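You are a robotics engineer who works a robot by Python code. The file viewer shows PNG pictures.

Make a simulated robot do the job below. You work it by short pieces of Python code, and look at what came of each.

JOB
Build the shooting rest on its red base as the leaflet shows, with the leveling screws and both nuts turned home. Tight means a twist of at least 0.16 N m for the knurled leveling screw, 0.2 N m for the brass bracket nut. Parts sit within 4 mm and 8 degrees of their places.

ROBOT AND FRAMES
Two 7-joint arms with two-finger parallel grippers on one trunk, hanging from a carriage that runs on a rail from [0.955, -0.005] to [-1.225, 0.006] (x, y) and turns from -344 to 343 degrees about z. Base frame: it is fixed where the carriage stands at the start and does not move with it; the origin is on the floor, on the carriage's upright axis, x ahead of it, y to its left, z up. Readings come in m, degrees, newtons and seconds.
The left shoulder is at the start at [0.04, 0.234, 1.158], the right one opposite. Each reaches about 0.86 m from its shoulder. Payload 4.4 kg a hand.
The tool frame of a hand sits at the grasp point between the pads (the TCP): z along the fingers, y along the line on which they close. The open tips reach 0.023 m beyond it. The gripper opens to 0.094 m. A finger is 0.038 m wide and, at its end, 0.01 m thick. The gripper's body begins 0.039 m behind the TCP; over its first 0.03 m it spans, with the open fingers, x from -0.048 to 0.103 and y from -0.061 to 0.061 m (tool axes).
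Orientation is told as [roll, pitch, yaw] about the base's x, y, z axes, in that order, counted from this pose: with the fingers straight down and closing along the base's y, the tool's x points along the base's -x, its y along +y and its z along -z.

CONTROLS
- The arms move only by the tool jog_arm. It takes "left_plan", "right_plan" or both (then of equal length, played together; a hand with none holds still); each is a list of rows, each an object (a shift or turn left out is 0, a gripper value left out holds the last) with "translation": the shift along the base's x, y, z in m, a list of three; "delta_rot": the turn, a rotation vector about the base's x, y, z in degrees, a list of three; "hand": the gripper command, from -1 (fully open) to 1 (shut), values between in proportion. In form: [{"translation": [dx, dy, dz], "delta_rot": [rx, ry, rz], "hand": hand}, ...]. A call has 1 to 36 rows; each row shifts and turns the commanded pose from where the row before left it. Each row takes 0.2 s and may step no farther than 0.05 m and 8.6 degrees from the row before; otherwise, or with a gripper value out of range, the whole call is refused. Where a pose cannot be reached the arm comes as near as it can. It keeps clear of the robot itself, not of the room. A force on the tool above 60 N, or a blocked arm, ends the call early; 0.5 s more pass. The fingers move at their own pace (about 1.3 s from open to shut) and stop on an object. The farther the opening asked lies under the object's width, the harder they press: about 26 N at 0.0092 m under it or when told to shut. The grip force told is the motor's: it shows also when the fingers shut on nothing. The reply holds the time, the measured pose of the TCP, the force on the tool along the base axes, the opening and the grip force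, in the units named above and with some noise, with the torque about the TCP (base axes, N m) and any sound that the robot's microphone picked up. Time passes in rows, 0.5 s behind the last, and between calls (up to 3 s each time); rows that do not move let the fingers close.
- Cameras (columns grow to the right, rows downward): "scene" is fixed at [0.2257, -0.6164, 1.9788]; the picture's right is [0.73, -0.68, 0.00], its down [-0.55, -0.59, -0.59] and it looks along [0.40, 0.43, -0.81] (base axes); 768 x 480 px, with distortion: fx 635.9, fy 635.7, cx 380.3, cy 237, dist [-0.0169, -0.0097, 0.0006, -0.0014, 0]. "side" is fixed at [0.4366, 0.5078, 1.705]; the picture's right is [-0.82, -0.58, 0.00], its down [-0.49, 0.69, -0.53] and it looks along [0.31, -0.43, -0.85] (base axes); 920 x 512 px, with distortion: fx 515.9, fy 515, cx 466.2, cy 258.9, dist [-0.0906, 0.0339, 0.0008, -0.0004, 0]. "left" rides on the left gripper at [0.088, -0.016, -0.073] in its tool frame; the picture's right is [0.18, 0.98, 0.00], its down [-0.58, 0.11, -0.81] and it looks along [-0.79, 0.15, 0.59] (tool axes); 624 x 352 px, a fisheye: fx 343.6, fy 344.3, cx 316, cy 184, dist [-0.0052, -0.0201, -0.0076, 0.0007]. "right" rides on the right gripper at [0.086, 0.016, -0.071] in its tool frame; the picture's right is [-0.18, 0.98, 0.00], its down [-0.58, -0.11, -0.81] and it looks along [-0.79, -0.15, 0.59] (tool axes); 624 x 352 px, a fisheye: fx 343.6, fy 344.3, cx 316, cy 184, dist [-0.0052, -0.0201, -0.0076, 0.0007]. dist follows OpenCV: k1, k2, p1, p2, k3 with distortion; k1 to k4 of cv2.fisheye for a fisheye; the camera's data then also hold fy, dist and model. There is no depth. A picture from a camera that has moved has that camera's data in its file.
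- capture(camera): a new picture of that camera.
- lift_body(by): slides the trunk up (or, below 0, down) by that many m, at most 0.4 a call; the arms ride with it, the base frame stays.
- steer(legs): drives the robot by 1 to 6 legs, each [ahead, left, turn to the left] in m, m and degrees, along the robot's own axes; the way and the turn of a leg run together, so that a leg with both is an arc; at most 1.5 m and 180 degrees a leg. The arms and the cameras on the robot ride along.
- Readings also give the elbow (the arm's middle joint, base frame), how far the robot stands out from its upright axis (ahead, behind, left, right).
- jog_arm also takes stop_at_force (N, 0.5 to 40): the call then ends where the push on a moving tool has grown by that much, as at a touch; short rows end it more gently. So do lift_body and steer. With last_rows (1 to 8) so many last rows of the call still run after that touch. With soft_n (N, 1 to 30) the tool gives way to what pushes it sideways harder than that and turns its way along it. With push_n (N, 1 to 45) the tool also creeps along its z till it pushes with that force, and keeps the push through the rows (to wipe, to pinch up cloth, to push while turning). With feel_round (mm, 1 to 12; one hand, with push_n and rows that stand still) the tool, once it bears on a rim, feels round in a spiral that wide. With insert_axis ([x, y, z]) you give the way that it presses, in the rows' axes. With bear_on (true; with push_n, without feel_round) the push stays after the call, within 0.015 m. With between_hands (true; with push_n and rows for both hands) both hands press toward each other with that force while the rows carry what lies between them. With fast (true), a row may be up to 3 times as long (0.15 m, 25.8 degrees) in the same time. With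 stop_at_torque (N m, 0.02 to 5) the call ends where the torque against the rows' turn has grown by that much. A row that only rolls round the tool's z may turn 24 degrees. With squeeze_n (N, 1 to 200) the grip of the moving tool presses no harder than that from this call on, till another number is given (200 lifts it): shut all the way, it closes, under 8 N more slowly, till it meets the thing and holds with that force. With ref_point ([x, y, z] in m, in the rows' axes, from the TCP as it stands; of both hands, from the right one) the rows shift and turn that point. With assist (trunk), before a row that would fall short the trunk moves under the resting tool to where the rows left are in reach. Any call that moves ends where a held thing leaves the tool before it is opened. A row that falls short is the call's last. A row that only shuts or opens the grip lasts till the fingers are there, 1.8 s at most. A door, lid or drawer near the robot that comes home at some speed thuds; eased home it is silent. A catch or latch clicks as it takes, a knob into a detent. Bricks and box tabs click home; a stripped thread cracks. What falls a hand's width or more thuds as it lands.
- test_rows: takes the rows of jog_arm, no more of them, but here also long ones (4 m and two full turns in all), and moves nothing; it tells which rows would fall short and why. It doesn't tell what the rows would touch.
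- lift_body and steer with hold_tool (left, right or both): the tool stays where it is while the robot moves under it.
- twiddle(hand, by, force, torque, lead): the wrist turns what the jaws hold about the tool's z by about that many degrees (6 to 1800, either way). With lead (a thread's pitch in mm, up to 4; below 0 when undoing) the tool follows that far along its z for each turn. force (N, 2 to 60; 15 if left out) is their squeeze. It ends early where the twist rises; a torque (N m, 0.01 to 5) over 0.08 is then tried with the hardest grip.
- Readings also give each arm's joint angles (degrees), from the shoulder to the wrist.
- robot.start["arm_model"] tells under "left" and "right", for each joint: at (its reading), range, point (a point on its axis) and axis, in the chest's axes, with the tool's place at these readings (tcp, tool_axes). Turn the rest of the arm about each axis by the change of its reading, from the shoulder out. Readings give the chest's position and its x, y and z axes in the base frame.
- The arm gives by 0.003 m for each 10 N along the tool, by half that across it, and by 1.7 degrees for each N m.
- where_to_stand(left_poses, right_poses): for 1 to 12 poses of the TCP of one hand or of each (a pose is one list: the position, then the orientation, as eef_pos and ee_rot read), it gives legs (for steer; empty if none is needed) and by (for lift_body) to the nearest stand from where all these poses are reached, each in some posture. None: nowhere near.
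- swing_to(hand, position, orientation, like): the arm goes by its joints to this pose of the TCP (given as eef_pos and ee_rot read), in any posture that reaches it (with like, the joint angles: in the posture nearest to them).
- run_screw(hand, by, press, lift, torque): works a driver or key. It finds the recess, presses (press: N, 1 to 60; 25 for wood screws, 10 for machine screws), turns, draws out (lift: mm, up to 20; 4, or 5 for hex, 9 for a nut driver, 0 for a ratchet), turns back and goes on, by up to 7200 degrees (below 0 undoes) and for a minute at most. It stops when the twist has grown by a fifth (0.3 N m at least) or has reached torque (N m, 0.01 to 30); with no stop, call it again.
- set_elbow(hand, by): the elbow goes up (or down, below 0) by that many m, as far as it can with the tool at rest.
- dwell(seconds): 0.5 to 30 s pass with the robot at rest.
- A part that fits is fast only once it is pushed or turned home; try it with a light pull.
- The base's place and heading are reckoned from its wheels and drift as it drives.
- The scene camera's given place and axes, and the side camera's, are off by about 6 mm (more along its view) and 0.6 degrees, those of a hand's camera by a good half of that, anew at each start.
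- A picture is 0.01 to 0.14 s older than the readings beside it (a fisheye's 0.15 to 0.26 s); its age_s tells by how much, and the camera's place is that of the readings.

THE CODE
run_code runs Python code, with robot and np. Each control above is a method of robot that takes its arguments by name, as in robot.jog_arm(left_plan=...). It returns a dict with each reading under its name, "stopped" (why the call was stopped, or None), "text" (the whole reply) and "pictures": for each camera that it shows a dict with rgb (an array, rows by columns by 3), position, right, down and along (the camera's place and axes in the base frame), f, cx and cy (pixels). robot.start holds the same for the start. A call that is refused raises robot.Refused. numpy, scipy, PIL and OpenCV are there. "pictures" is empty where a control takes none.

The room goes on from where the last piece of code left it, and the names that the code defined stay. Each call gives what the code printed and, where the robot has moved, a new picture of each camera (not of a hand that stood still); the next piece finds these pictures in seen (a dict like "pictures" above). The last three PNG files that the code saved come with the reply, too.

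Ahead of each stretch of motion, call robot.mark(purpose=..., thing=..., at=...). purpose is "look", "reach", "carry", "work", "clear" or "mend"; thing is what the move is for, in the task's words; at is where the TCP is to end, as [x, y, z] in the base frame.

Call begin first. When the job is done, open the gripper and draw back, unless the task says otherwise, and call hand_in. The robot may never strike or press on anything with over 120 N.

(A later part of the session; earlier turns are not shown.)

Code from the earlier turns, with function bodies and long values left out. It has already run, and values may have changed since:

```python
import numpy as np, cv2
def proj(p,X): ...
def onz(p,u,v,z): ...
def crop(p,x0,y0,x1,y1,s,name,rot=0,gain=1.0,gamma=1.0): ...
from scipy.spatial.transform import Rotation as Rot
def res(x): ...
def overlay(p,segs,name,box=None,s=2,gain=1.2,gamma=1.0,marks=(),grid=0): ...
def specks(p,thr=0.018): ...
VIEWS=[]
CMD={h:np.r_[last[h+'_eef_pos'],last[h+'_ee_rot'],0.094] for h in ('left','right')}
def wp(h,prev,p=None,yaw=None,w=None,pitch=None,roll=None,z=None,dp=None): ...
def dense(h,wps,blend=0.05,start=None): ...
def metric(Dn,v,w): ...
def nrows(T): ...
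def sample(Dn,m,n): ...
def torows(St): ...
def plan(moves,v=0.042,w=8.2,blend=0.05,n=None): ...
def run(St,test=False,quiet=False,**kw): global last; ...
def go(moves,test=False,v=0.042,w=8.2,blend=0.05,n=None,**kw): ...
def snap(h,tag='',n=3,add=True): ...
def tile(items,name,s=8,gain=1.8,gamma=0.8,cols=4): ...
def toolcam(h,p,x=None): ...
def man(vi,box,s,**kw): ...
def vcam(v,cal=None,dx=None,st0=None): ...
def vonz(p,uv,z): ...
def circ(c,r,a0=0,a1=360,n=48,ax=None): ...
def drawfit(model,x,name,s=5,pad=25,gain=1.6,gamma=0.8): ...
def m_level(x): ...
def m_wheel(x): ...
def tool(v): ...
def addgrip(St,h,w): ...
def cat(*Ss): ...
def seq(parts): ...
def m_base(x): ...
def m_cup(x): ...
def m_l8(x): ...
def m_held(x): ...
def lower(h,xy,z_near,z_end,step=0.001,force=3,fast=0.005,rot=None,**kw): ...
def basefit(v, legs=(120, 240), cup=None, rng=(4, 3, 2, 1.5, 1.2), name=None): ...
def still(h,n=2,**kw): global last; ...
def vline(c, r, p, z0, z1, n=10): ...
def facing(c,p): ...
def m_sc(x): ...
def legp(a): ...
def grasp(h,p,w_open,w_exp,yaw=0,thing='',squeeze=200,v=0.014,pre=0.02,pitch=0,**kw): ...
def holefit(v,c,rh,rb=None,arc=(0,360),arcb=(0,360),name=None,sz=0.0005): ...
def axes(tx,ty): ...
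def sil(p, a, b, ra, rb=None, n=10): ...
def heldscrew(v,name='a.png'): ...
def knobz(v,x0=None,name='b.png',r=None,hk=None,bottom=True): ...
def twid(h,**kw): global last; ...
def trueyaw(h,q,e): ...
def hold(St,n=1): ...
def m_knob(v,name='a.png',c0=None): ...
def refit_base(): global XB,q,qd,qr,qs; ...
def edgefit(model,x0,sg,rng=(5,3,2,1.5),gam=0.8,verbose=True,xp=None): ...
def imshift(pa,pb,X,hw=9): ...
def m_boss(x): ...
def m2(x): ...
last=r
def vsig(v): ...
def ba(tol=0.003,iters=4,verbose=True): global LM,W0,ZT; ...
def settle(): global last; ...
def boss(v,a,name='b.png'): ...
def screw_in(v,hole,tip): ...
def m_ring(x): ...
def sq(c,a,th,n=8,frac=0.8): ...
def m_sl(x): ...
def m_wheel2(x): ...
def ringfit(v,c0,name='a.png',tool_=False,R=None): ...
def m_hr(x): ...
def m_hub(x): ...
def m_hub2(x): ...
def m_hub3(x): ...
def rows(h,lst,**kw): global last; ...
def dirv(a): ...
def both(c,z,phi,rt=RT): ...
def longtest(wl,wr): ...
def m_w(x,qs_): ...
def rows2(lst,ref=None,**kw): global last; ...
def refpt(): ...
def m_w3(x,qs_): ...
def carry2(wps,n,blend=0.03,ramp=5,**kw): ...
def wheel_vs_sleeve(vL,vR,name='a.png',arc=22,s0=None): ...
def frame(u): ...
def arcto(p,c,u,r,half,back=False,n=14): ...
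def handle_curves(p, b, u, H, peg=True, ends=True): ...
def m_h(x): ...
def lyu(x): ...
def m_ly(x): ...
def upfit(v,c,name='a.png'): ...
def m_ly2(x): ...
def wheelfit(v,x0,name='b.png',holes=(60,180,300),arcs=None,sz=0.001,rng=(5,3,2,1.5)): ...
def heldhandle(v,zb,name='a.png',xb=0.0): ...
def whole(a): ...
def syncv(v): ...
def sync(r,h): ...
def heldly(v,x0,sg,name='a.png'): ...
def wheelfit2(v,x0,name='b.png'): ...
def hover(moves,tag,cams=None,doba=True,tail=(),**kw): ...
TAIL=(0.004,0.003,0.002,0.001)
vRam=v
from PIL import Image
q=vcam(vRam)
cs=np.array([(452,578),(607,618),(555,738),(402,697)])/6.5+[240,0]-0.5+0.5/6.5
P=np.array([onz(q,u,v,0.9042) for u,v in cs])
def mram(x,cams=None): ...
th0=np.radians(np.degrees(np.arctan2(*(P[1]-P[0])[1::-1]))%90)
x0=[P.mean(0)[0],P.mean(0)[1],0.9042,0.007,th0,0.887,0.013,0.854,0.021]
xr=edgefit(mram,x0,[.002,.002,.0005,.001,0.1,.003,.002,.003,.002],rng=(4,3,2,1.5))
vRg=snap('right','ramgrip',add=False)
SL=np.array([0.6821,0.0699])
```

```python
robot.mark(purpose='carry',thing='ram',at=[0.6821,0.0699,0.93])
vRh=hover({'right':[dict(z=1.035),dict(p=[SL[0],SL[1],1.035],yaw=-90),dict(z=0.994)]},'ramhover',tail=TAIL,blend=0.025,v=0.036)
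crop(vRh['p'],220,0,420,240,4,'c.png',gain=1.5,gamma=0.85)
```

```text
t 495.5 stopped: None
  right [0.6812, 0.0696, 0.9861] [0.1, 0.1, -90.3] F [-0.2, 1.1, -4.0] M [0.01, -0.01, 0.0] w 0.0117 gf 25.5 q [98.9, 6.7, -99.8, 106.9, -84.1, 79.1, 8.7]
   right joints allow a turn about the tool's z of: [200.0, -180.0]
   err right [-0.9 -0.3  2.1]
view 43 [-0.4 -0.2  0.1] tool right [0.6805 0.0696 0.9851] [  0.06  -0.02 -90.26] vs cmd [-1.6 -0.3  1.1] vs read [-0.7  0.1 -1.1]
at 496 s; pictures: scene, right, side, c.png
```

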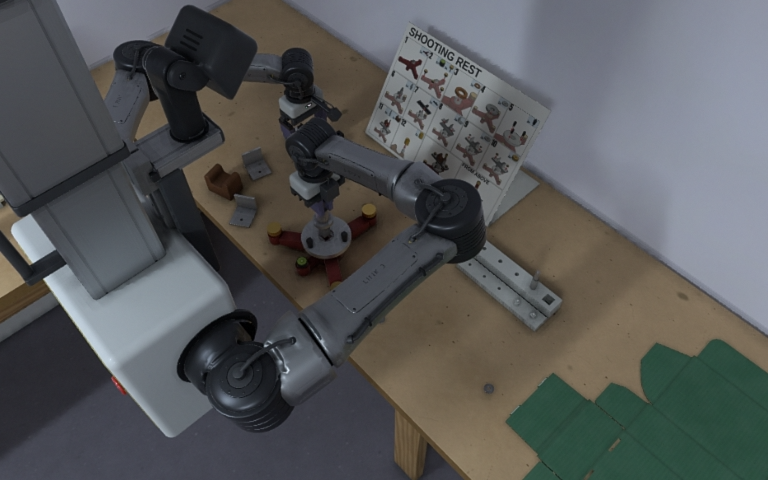

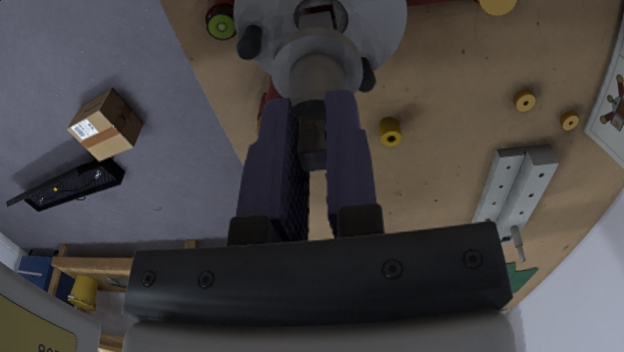

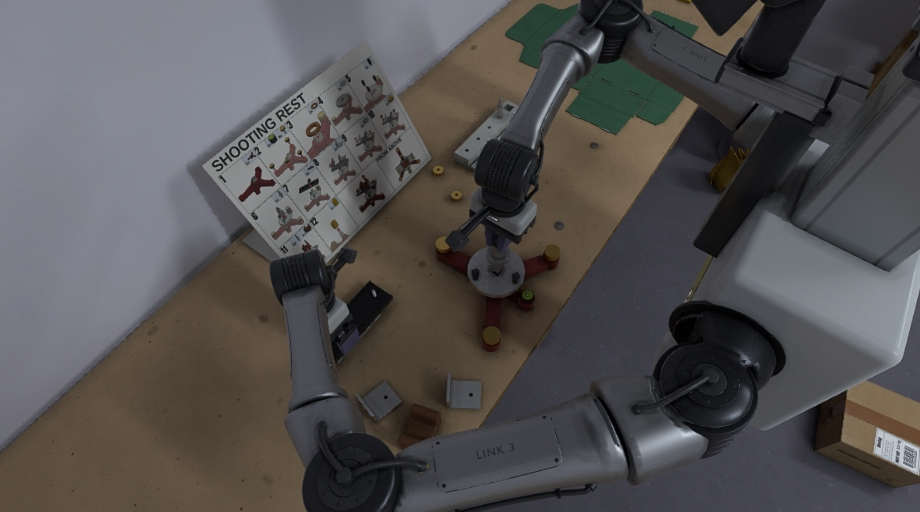

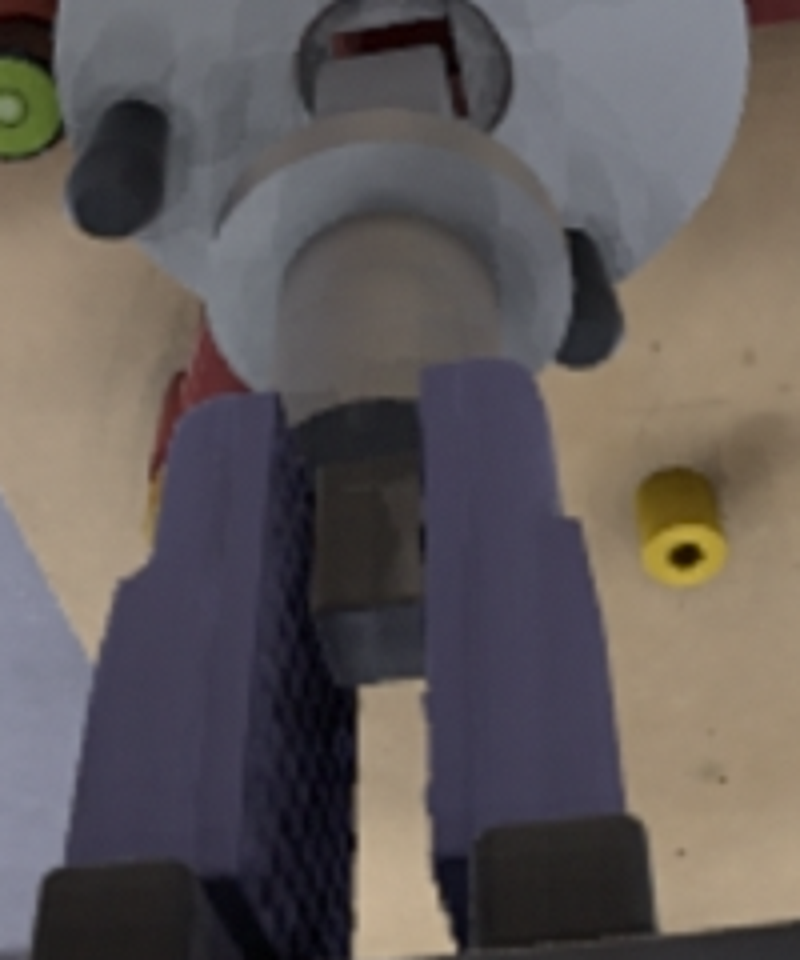

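```python
def mram2(q):
    def m(x):
        cx,cy,cz,tx,ty,th,L,a=x   # collar-top centre, tilt, yaw, length to the end, half width
        A=axes(tx,ty); u=A[:,2]; c=np.array([cx,cy,cz]); o=[]
        o.append(arcto(q,c,u,0.022,110,n=40))
        o.append(arcto(q,c-0.006*u,u,0.022,45,n=20))
        o.append(arcto(q,c,u,0.013,70,n=20))
        o+=sil(q,c+0.003*u,c+0.014*u,0.013)
        o.append(arcto(q,c+0.034*u,u,0.013,30,n=12))
        R=A@Rot.from_rotvec([0,0,th]).as_matrix()
        o.append((q,np.linspace([-a*.8,a,-L],[a*.8,a,-L],14)@R.T+c))
        o.append((q,np.linspace([-a,a,-L+0.002],[-a,a,-L+0.016],8)@R.T+c))
        o.append((q,np.linspace([a,a,-L+0.002],[a,a,-L+0.016],8)@R.T+c))
        return o
    return m
q=vcam(vRh); t,Rt=tool(vRh)
x0=[t[0],t[1],t[2]-0.0595,0,0,0,0.0514,0.009]
xh=edgefit(mram2(q),x0,[.002,.002,.002,.01,.01,.03,.0003,.0002],rng=(4,3,2,1.5))
drawfit(mram2(q),xh,'fit.png',s=8)
A=axes(xh[3],xh[4]); bot=xh[:3]-A[:,2]*xh[6]; print('bottom',bot.round(4),'yaw',np.degrees(xh[5]).round(2),'tilt',np.degrees(xh[3:5]).round(2), 'rel',(bot-t).round(4))
segs=sq([SL[0],SL[1],0.862],0.0093,0,frac=1)+[circ([SL[0],SL[1],0.865],0.0155)]+sq(bot,0.009,xh[5],frac=1)
overlay(q,segs,'ov.png',box=(270,0,370,60),s=12,gain=1.8,gamma=0.8)
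crop(vRh['p'],270,0,370,60,12,'c.png',gain=1.8,gamma=0.8)
```

```text
fit [ 0.6809  0.0705  0.9257  0.0034 -0.0053 -0.0178  0.0512  0.009 ] +- [ 0.07  0.2   0.34  2.57  3.65 17.2   0.26  0.09] medres 0.25 n 121
bottom [0.6812 0.0707 0.8745] yaw -1.02 tilt [ 0.2 -0.3] rel [ 0.0007  0.0011 -0.1107]
at 496 s; pictures: fit.png, ov.png, c.png
```

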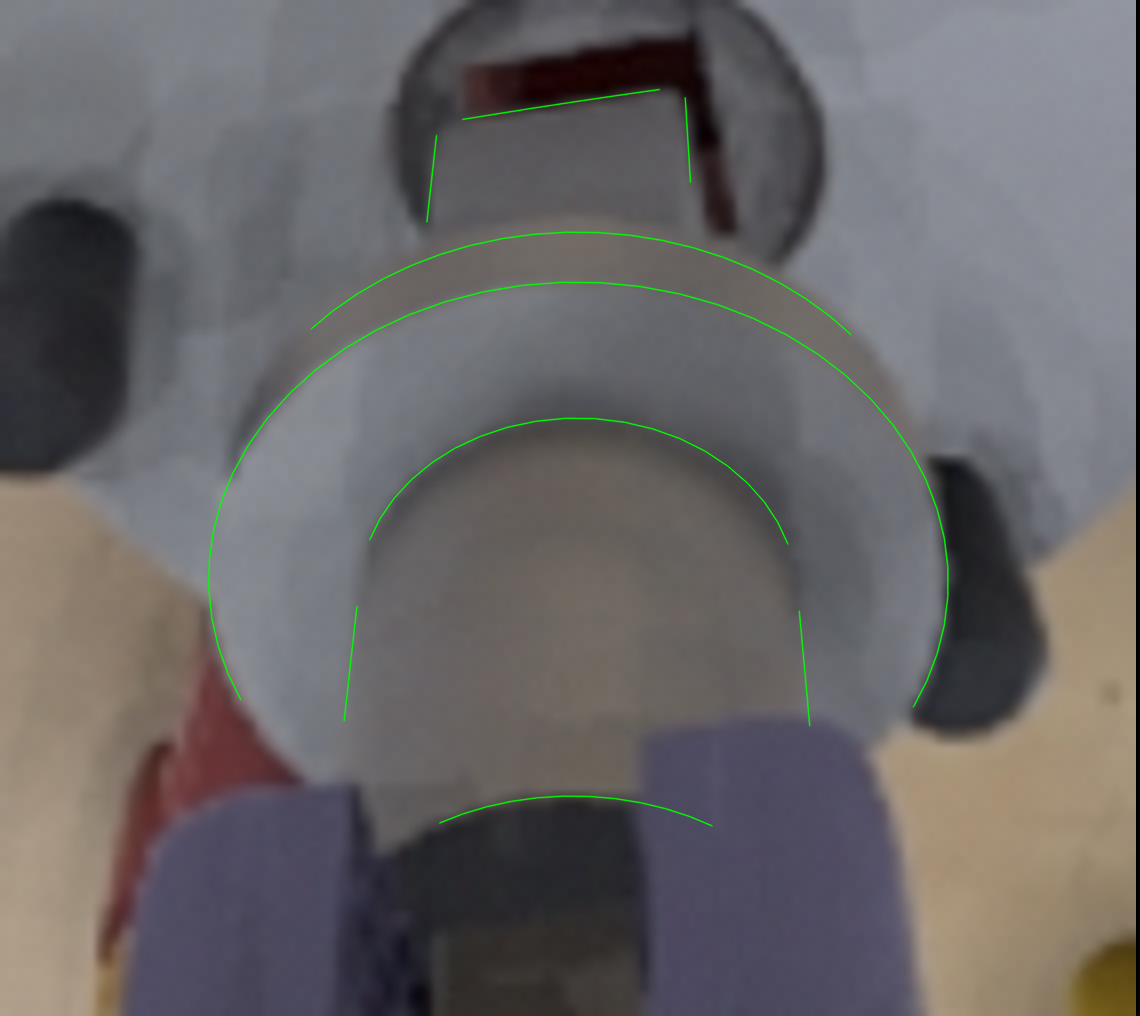

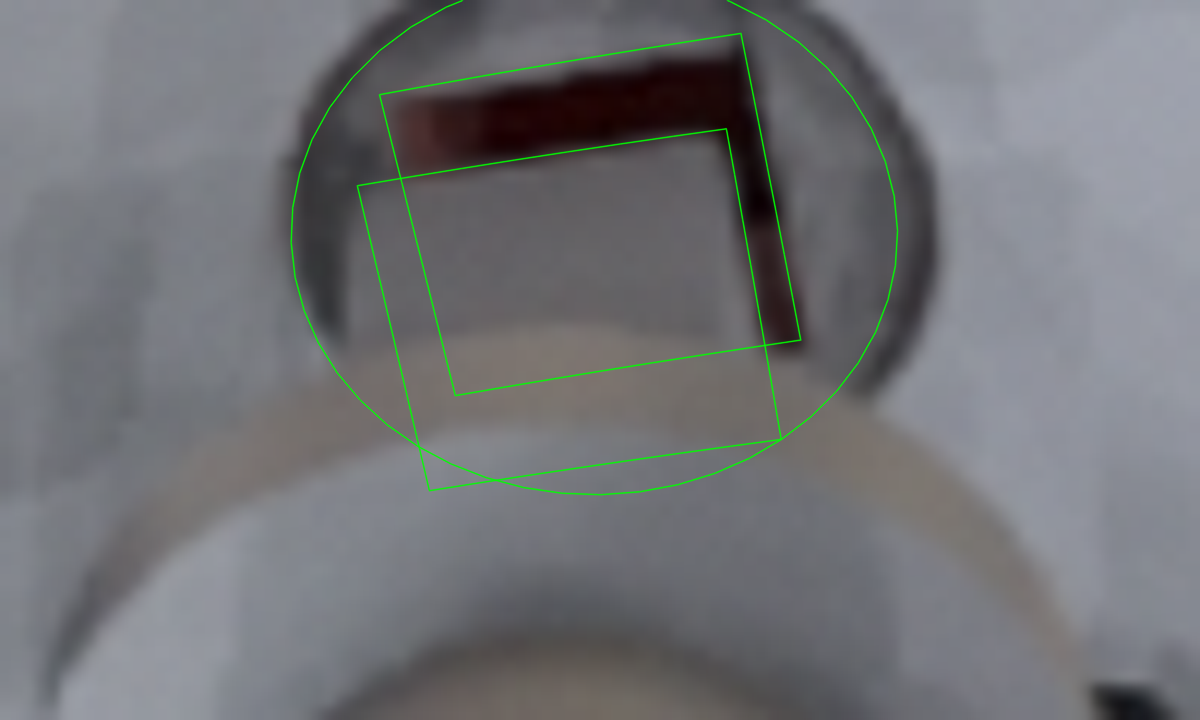

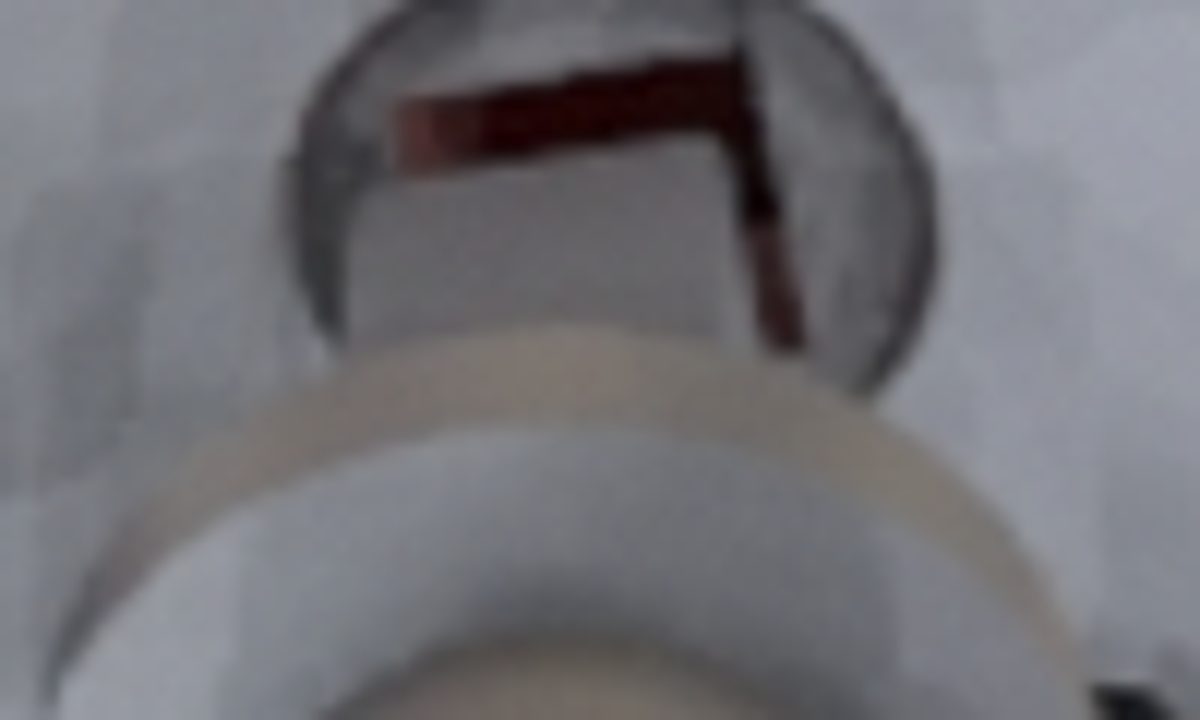

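```python
items=[];ids=[]
for i,v in enumerate(VIEWS):
    if v['cam'] not in ('left','right'): continue
    c=vcam(v); uv=proj(c,[SL[0],SL[1],0.862]); d=np.array([SL[0],SL[1],0.862])-c['position']
    if 15<uv[0]<609 and 5<uv[1]<240 and d@c['along']>0 and np.linalg.norm(d)<0.3:
        print(i,v['cam'],v['tag'],uv.round(0),np.linalg.norm(d).round(3)); ids.append(i)
ims=[]
for i in ids:
    c=vcam(VIEWS[i]); uv=proj(c,[SL[0],SL[1],0.862]); x0_=int(uv[0])-35; y0_=int(uv[1])-35
    im=overlay(c,sq([SL[0],SL[1],0.862],0.0093,0,frac=1),None,box=(x0_,y0_,x0_+70,y0_+70),s=5,gain=1.8,gamma=0.8)
    cv2.putText(im,str(i),(5,20),0,0.6,(255,255,0),2); ims.append(im)
while len(ims)%4: ims.append(ims[0]*0)
Image.fromarray(np.vstack([np.hstack(ims[i:i+4]) for i in range(0,len(ims),4)])).save('t.png')
```

```text
9 right level over cup [338. 203.] 0.199
11 right screw over legR [517. 175.] 0.211
15 right screw over legL b [314. 239.] 0.248
23 left ring over sleeve [328.  85.] 0.151
24 left ring on [325. 113.] 0.134
25 left ring on 2 [325. 118.] 0.135
30 left wheel over [299. 194.] 0.185
31 right wheel over [339. 198.] 0.192
32 left wheel over2 [300. 205.] 0.182
33 right wheel over2 [338. 206.] 0.188
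36 left handle over 60 [244.  27.] 0.141
39 right lying over 300 [327. 129.] 0.194
41 right handle over 180 [369. 144.] 0.179
43 right ramhover [319.  18.] 0.221
at 496 s; pictures: t.png
```

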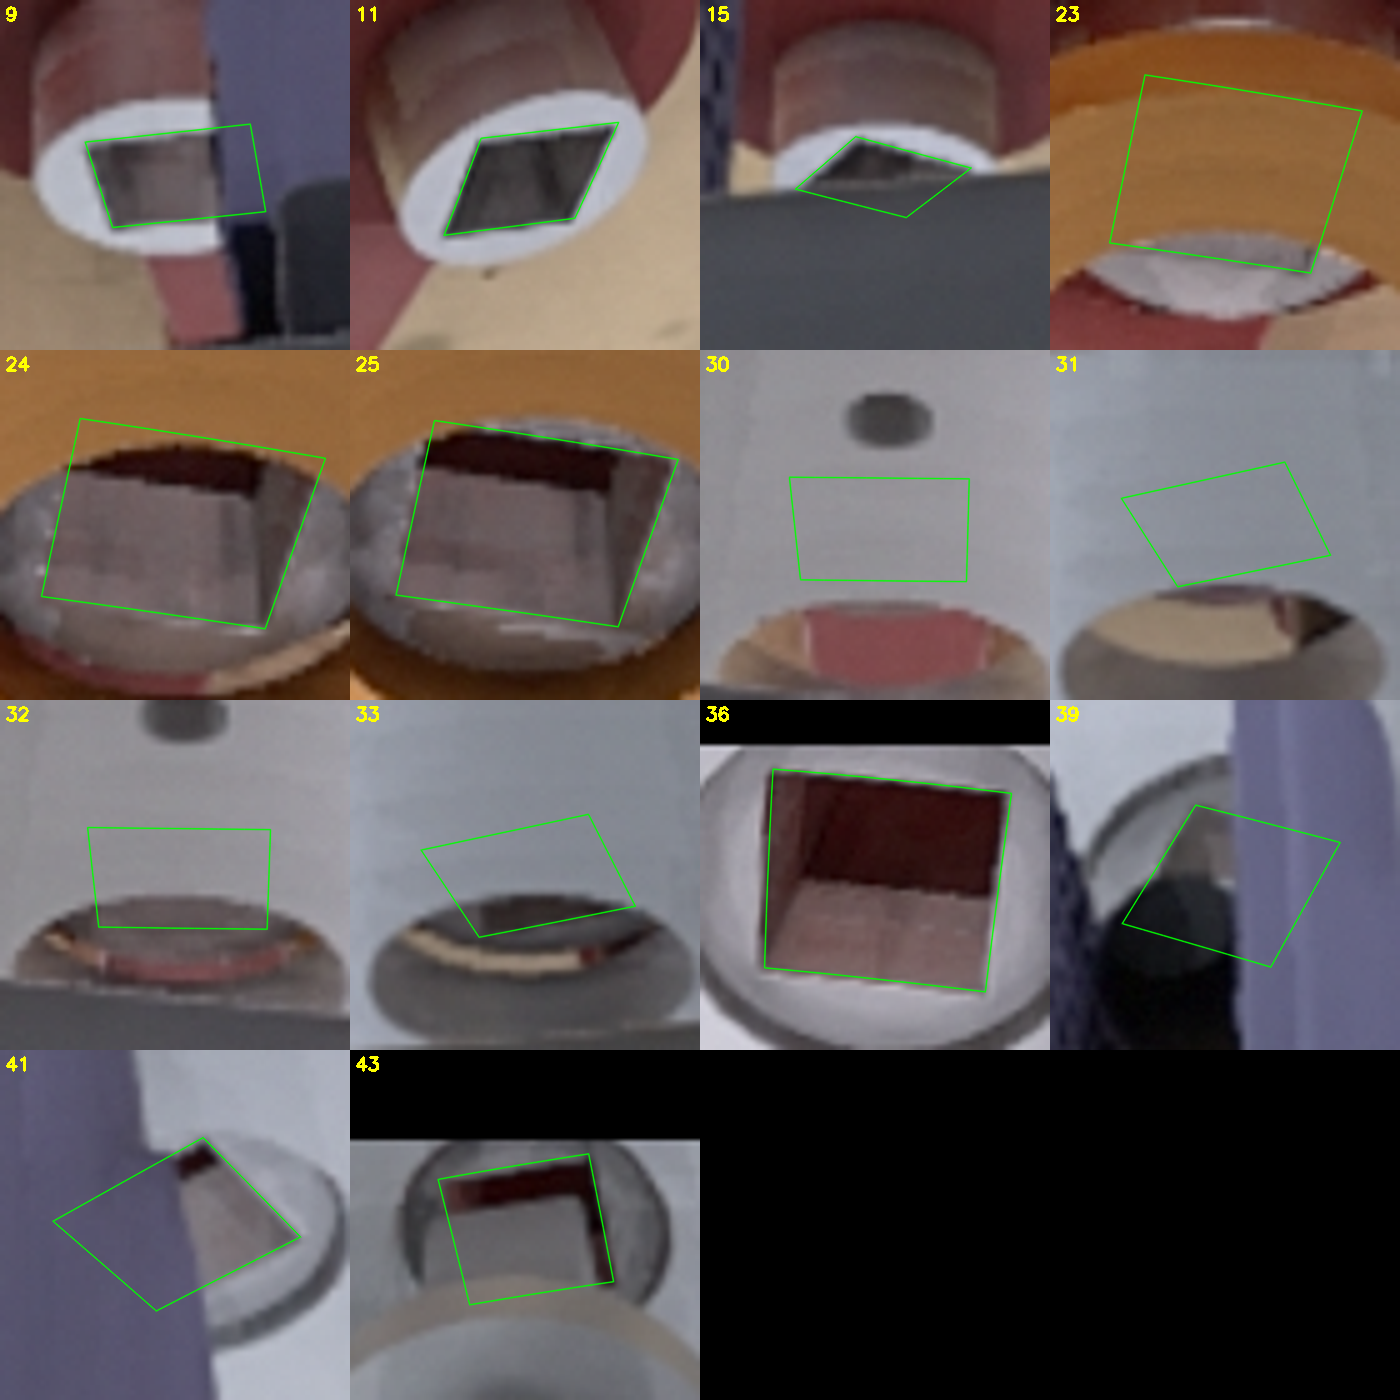

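```python
def mram3(q):
    def m(x):
        cx,cy,cz,tx,ty,th,L,a,tc,hx,hy,hth=x
        A=axes(tx,ty); u=A[:,2]; c=np.array([cx,cy,cz]); o=[]
        o.append(arcto(q,c,u,0.022,110,n=40))
        o.append(arcto(q,c-tc*u,u,0.022,45,n=20))
        o+=sil(q,c+0.003*u,c+0.014*u,0.013)
        o.append(arcto(q,c+0.034*u,u,0.013,25,n=12))
        R=A@Rot.from_rotvec([0,0,th]).as_matrix()
        o.append((q,np.linspace([-a*.6,a,-L],[a*.85,a,-L],14)@R.T+c))
        o.append((q,np.linspace([-a,a,-L+0.004],[-a,a,-L+0.016],8)@R.T+c))
        o.append((q,np.linspace([a,a,-L+0.001],[a,a,-L+0.008],5)@R.T+c))
        R=Rot.from_rotvec([0,0,hth]).as_matrix(); b=0.0093; hc=np.array([hx,hy,0.862])
        o.append((q,np.linspace([-b*.7,b,0],[b*.85,b,0],14)@R.T+hc))
        o.append((q,np.linspace([b,b*.8,0],[b,-b*.8,0],14)@R.T+hc))
        return o
    return m
x0=np.r_[xh[:8],0.008,0.6822,0.069,0]; x0[6]=0.0514
xh3=edgefit(mram3(q),x0,[.002,.002,.002,.006,.006,.03,.0003,.0001,.001,.002,.002,.02],rng=(2,1.5,1.2))
drawfit(mram3(q),xh3,'fit.png',s=8)
A=axes(xh3[3],xh3[4]); bot=xh3[:3]-A[:,2]*xh3[6]; print('bottom',bot.round(4),'yaw',np.degrees(xh3[5]).round(2),'tilt',np.degrees(xh3[3:5]).round(2), 'rel',(bot-t).round(4),'hole',xh3[9:11].round(4),np.degrees(xh3[11]).round(2))
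print(len(vRh['f']))
```

```text
fit [ 0.6808  0.0703  0.9254  0.0029 -0.0042 -0.0137  0.0514  0.009   0.0079  0.6823  0.069  -0.0002] +- [ 0.07  0.21  0.34  2.48  3.45 18.01  0.27  0.08  0.26  0.11  0.12 13.44] medres 0.19 n 133
bottom [0.681  0.0705 0.874 ] yaw -0.78 tilt [ 0.16 -0.24] rel [ 0.0005  0.0009 -0.1111] hole [0.6823 0.069 ] -0.01
40
at 496 s; pictures: fit.png
```

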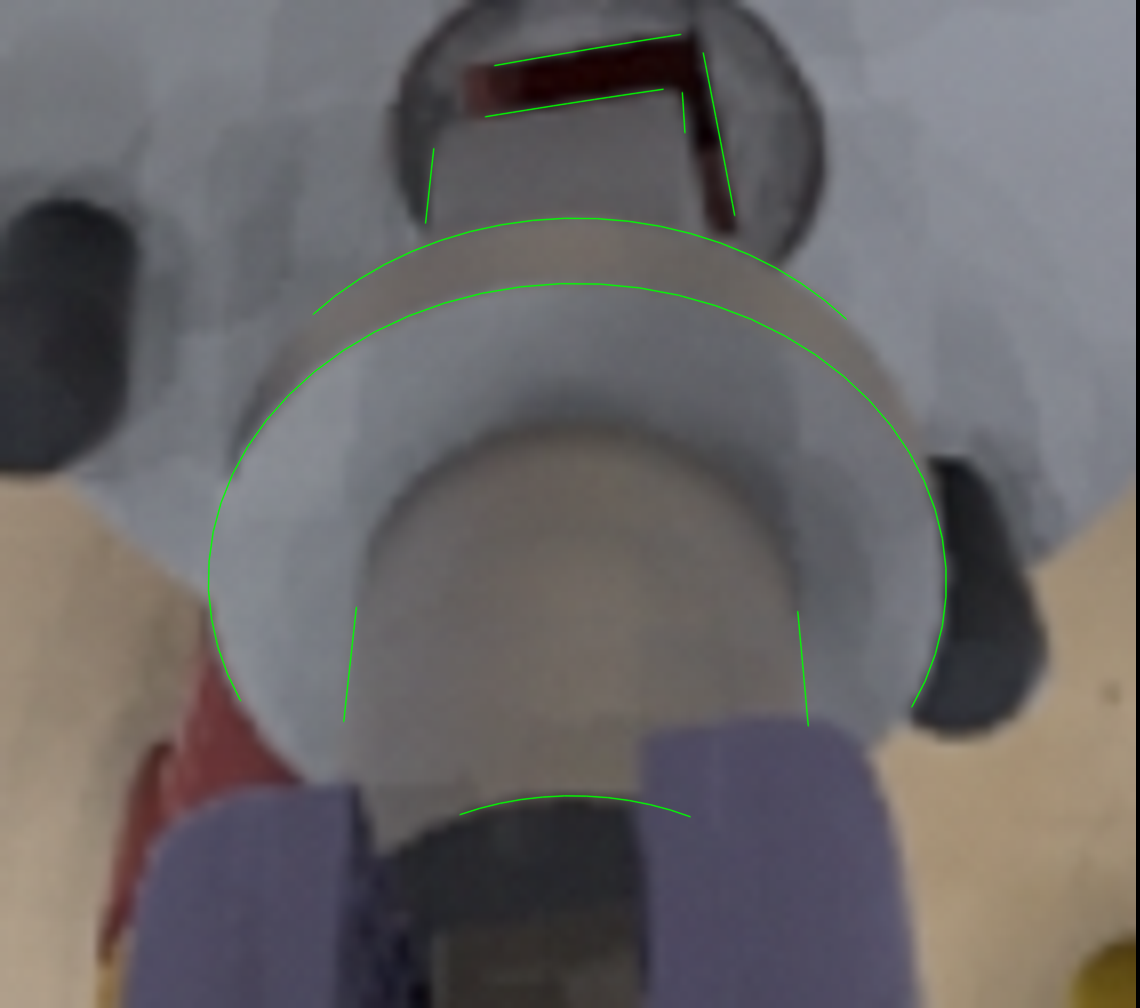

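```python
def lowerz(h,xy,segs,force=3,rot=None,**kw):
    # segs: [(z_end, step),...]; the sideways correction is done within the first stretch
    s=CMD[h].copy(); e=s.copy(); e[:2]=xy
    if rot is not None: e[3:6]=rot
    St=[s]; z=s[2]
    for j,(ze,st) in enumerate(segs):
        n=max(2 if j==0 else 1,int(np.ceil((z-ze)/st-1e-6)))
        for i in range(1,n+1):
            a=min(1,i/max(1,n-1.5)) if j==0 else 1
            k=s+(e-s)*(a*(2-a)); k[2]=z+(ze-z)*i/n; St.append(k)
        z=ze
    return run({h:np.array(St)},stop_at_force=force,**kw)
robot.mark(purpose='carry',thing='ram',at=[0.6818,0.0684,0.9326])
r=lowerz('right',CMD['right'][:2]+[0.00125,-0.00125],[(0.976,0.003),(0.969,0.0012),(0.936,0.004),(0.930,0.001)],force=3.5,rot=[0,0,-89.9])
settle(); print(last['right_contact_force'],last['right_moment'],last['right_eef_pos'])
vR2=snap('right','ramin',add=False); crop(vR2['p'],220,0,420,160,5,'c.png',gain=1.6,gamma=0.85)
```

```text
t 500.6 stopped: stopped in row 21 (right hand): the force on the tool changed by as much as was asked; the commanded pose now lies on the row's line, as far along as the tool got
  right [0.6818, 0.0688, 0.9377] [0.2, 0.0, -89.8] F [1.1, -1.0, -3.4] M [-0.03, -0.09, -0.01] w 0.0117 gf 26.3 q [95.2, 5.9, -104.2, 106.1, -89.0, 75.5, 8.8]
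   right joints allow a turn about the tool's z of: [160.0, -180.0] | stopped in row 21 (right hand): the force on the tool changed by as much as was asked; the commanded pose now lies on the row's line, as far along as the tool got
   err right [0.  0.5 7.7]
   synced right
[1.8, -0.9, -3.6] [-0.04, -0.05, -0.01] [0.6818, 0.0688, 0.9378]
at 501 s; pictures: scene, right, side, c.png
```

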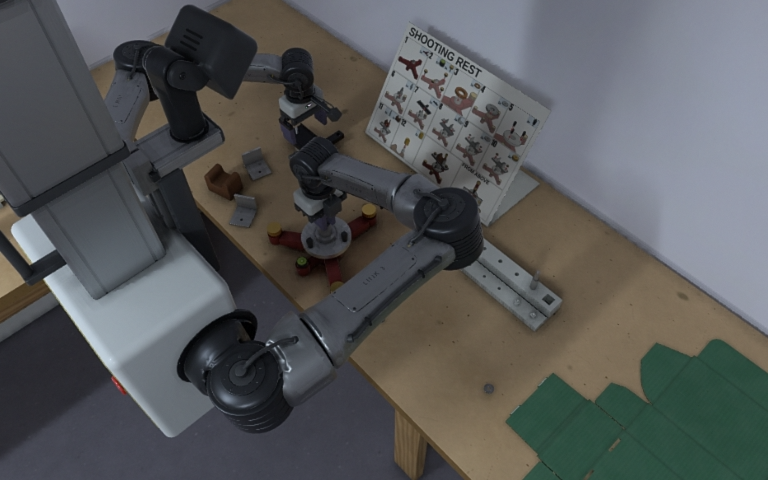

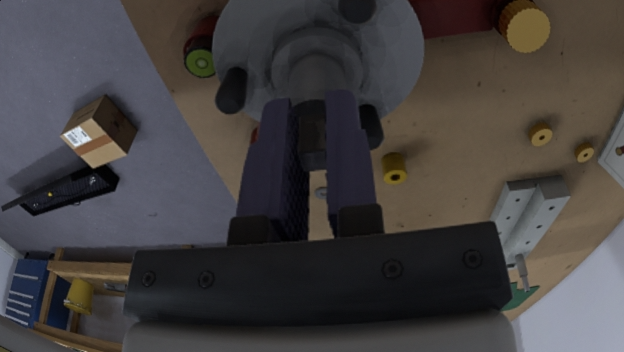

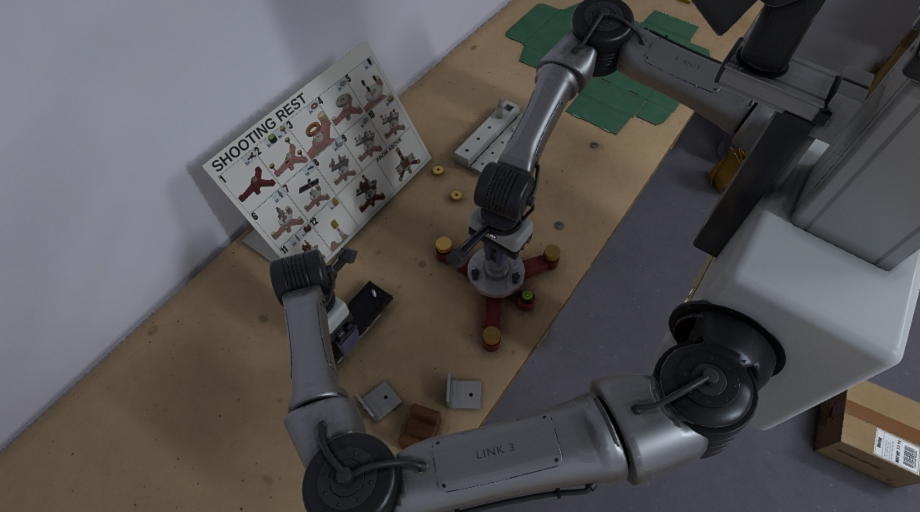

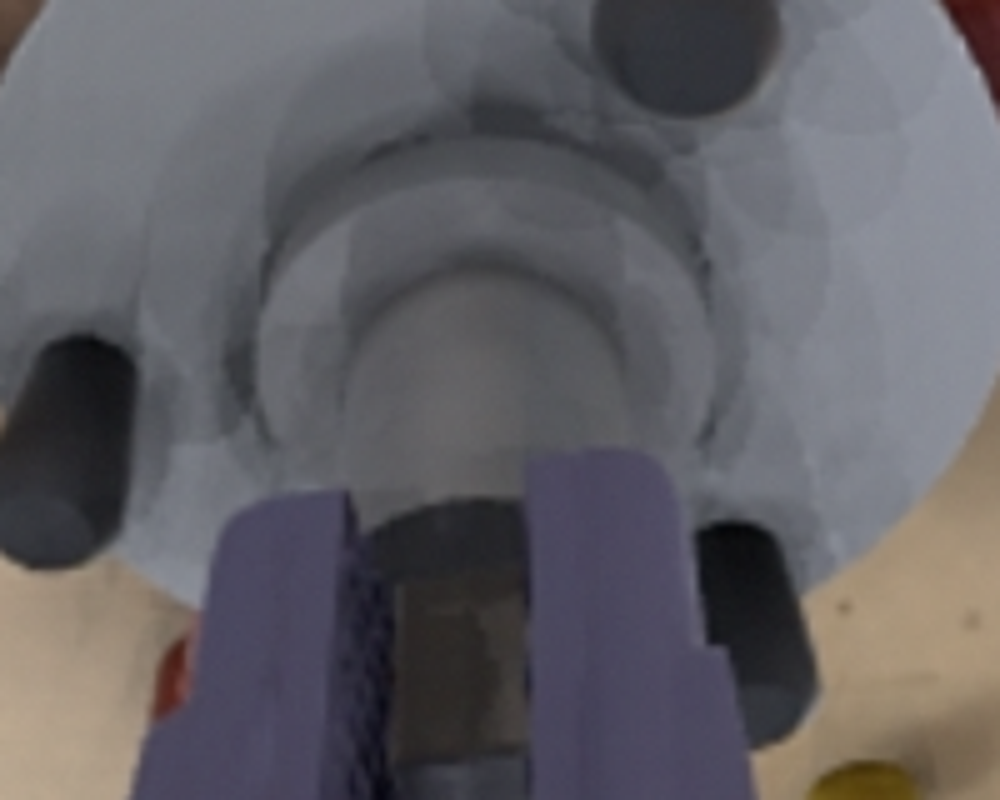

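```python
r=rows('right',[[0.0002,-0.0002,-0.0012]]+[[0,0,-0.0012]]*8,stop_at_force=12)
print(r['text'][-300:])
```

```text
t 503.3 stopped: stopped in row 8 (right hand): the force on the tool changed by as much as was asked; the commanded pose now lies on the row's line, as far along as the tool got
  right [0.6818, 0.0692, 0.9335] [-0.1, -0.1, -89.8] F [0.5, 0.2, -2.1] M [0.01, -0.04, 0.01] w 0.0117 gf 25.4 q [94.8, 5.9, -104.3, 105.9, -89.1, 75.4, 8.6]
   right joints allow a turn about the tool's z of: [160.0, -180.0] | stopped in row 8 (right hand): the force on the tool changed by as much as was asked; the commanded pose now lies on the row's line, as far along as the tool got
0.62, 0.094, 0.586, 0.31]
chest position: [0.2869, -0.0024, 1.1549]
chest axes: [[1.0, -0.0066, 0.0], [0.0066, 1.0, 0.0], [0.0, 0.0, 1.0]]
stopped in row 8 (right hand): the force on the tool changed by as much as was asked; the commanded pose now lies on the row's line, as far along as the tool got
at 503 s; pictures: scene, right, side
```

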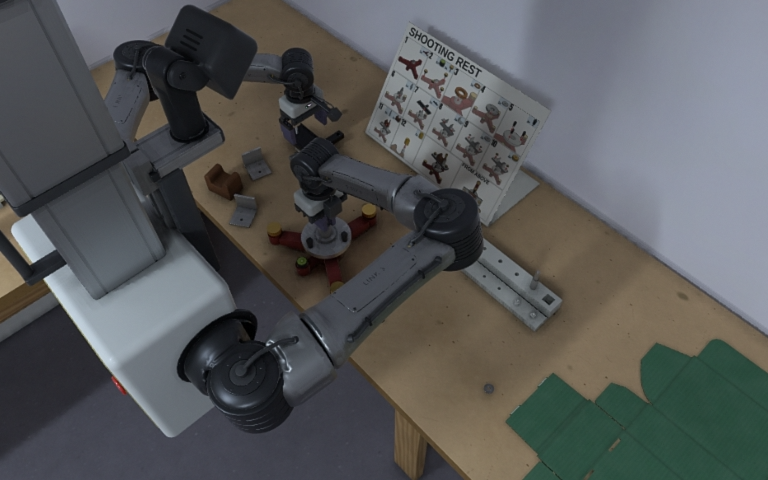

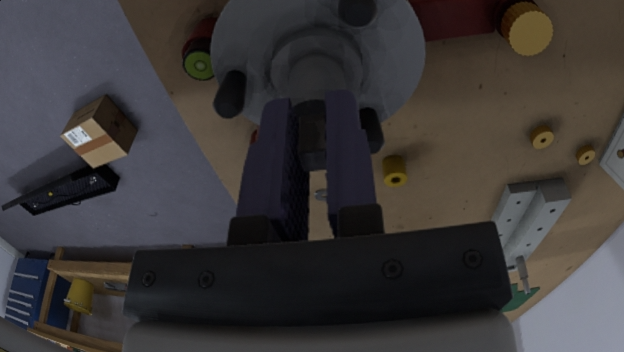

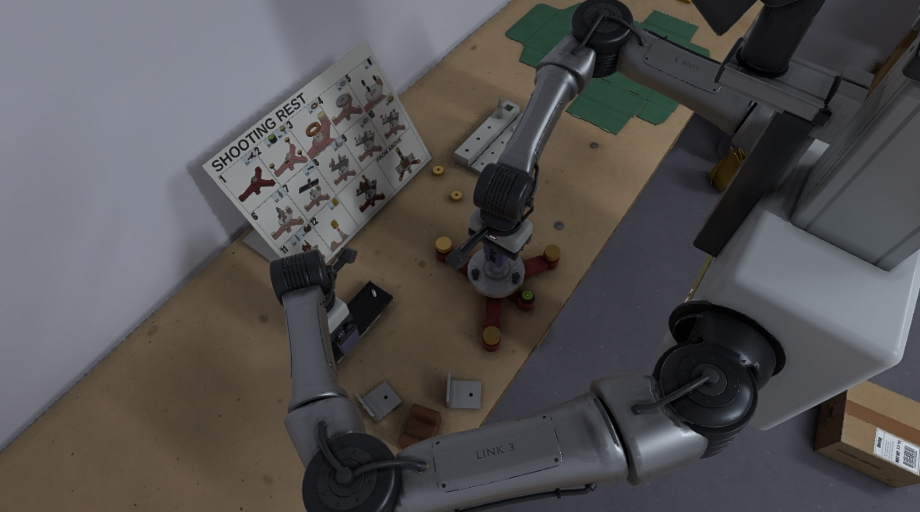

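```python
vP=VIEWS[38]; print(vP['tag'],vP['cam'])
vP2=snap('left','plate again',add=False)
crop(vP2['p'],0,0,624,352,2.2,'c.png',gain=2.2,gamma=0.7)
print(last['left_eef_pos'],last['left_ee_rot'],vP['rd'])
crop(VIEWS[4]['p'],270,100,380,200,9,'s1.png',gain=2.2,gamma=0.7)
crop(VIEWS[5]['p'],290,260,420,380,8,'s2.png',gain=2.2,gamma=0.7)
```

```text
plate hover left
[0.8501, 0.3456, 0.8954] [0.3, -0.1, 89.9] {'pos': array([0.8501, 0.3456, 0.8953]), 'rot': array([ 0.3, -0.1, 89.9]), 'w': 0.0864, 'cmd': array([ 0.8512268 ,  0.34478483,  0.895     ,  0.        ,  0.        , 90.        ,  0.086     ])}
at 503 s; pictures: c.png, s1.png, s2.png
```

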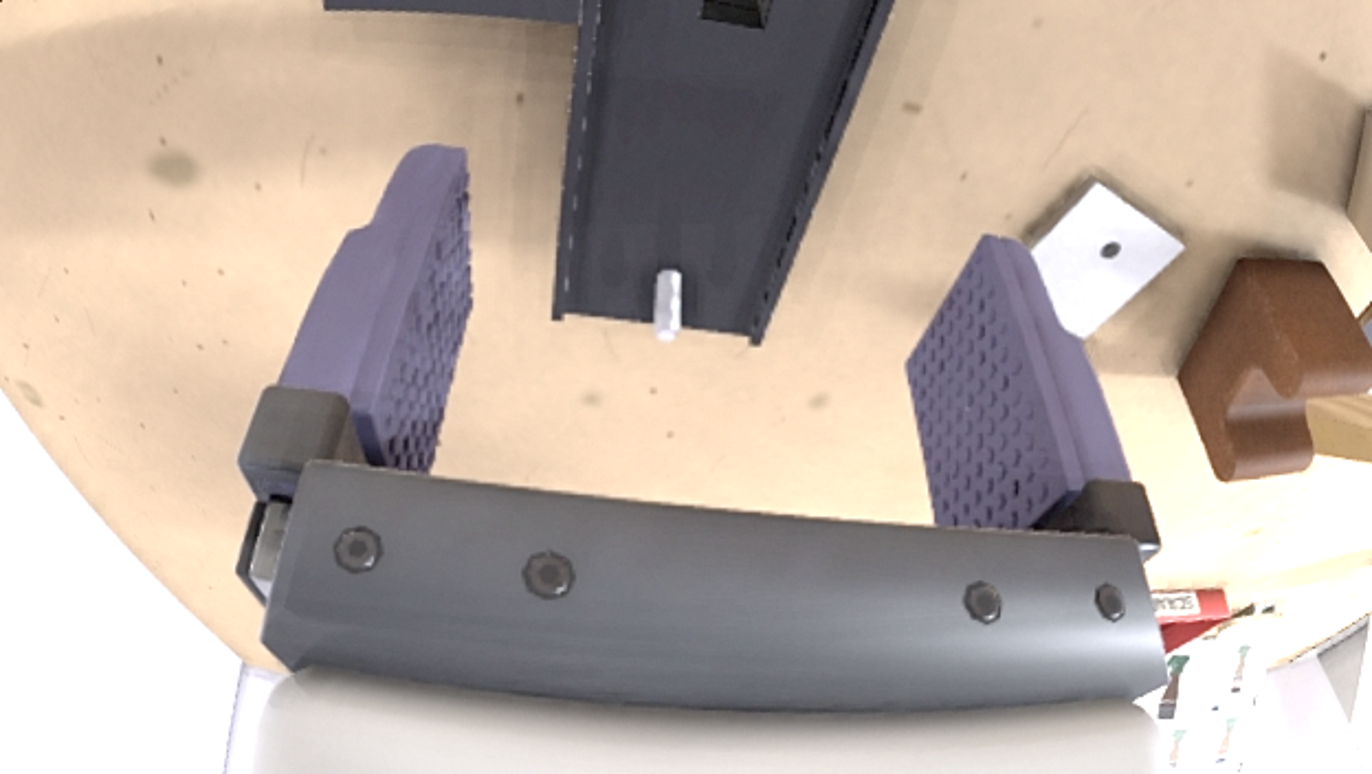

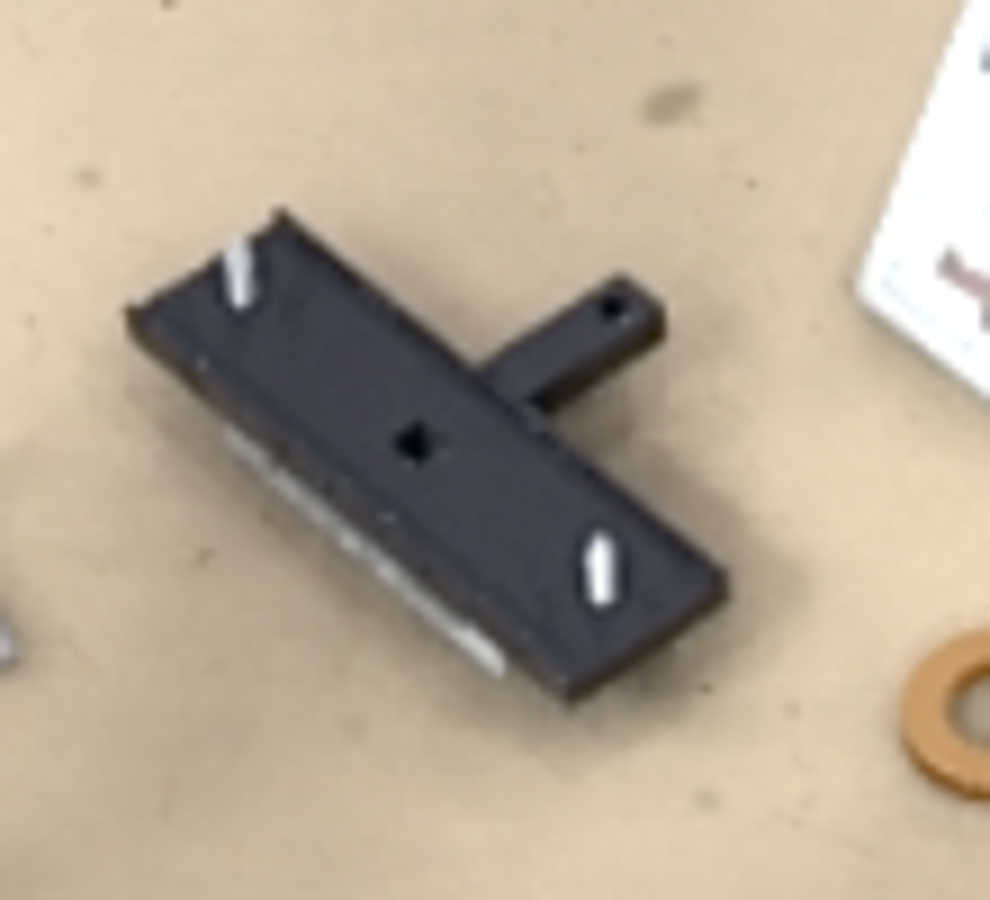

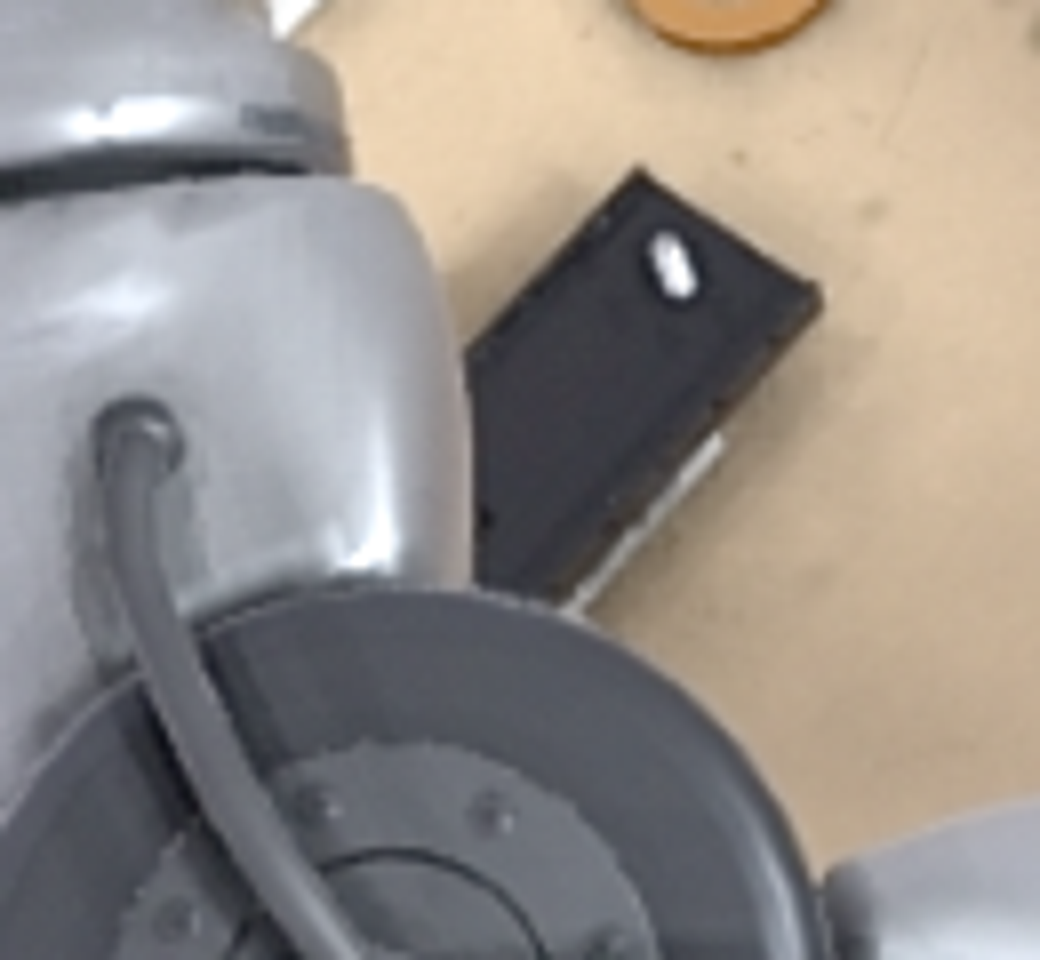

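```python
def views_of(X,maxd=0.45,vmax=260,margin=10):
    o=[]
    for i,v in enumerate(VIEWS):
        if v['cam'] not in ('left','right'): continue
        c=vcam(v); uv=proj(c,X); d=np.array(X)-c['position']
        if margin<uv[0]<624-margin and 3<uv[1]<vmax and d@c['along']>0 and np.linalg.norm(d)<maxd: o.append((i,v['cam'],v['tag'],uv.round(0).tolist(),round(float(np.linalg.norm(d)),3)))
    return o
vo=views_of([0.8512,0.3118,0.8284],0.6,350)
for o in vo: print(o)
ims=[]
for o in vo:
    c=vcam(VIEWS[o[0]]); uv=o[3]; x0_=int(uv[0])-70; y0_=int(uv[1])-55
    im=overlay(c,[],None,box=(x0_,y0_,x0_+140,y0_+110),s=2.6,gain=2.4,gamma=0.7)
    cv2.putText(im,str(o[0]),(5,20),0,0.6,(255,255,0),2); ims.append(im)
while len(ims)%4: ims.append(ims[0]*0)
Image.fromarray(np.vstack([np.hstack(ims[i:i+4]) for i in range(0,len(ims),4)])).save('t.png')
```

```text
(2, 'left', 'start', [317.0, 115.0], 0.539)
(9, 'right', 'level over cup', [562.0, 233.0], 0.427)
(23, 'left', 'ring over sleeve', [509.0, 235.0], 0.399)
(24, 'left', 'ring on', [511.0, 252.0], 0.39)
(25, 'left', 'ring on 2', [510.0, 254.0], 0.391)
(30, 'left', 'wheel over', [516.0, 258.0], 0.42)
(32, 'left', 'wheel over2', [517.0, 263.0], 0.42)
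(36, 'left', 'handle over 60', [491.0, 222.0], 0.362)
(39, 'right', 'lying over 300', [576.0, 30.0], 0.398)
at 503 s; pictures: t.png
```

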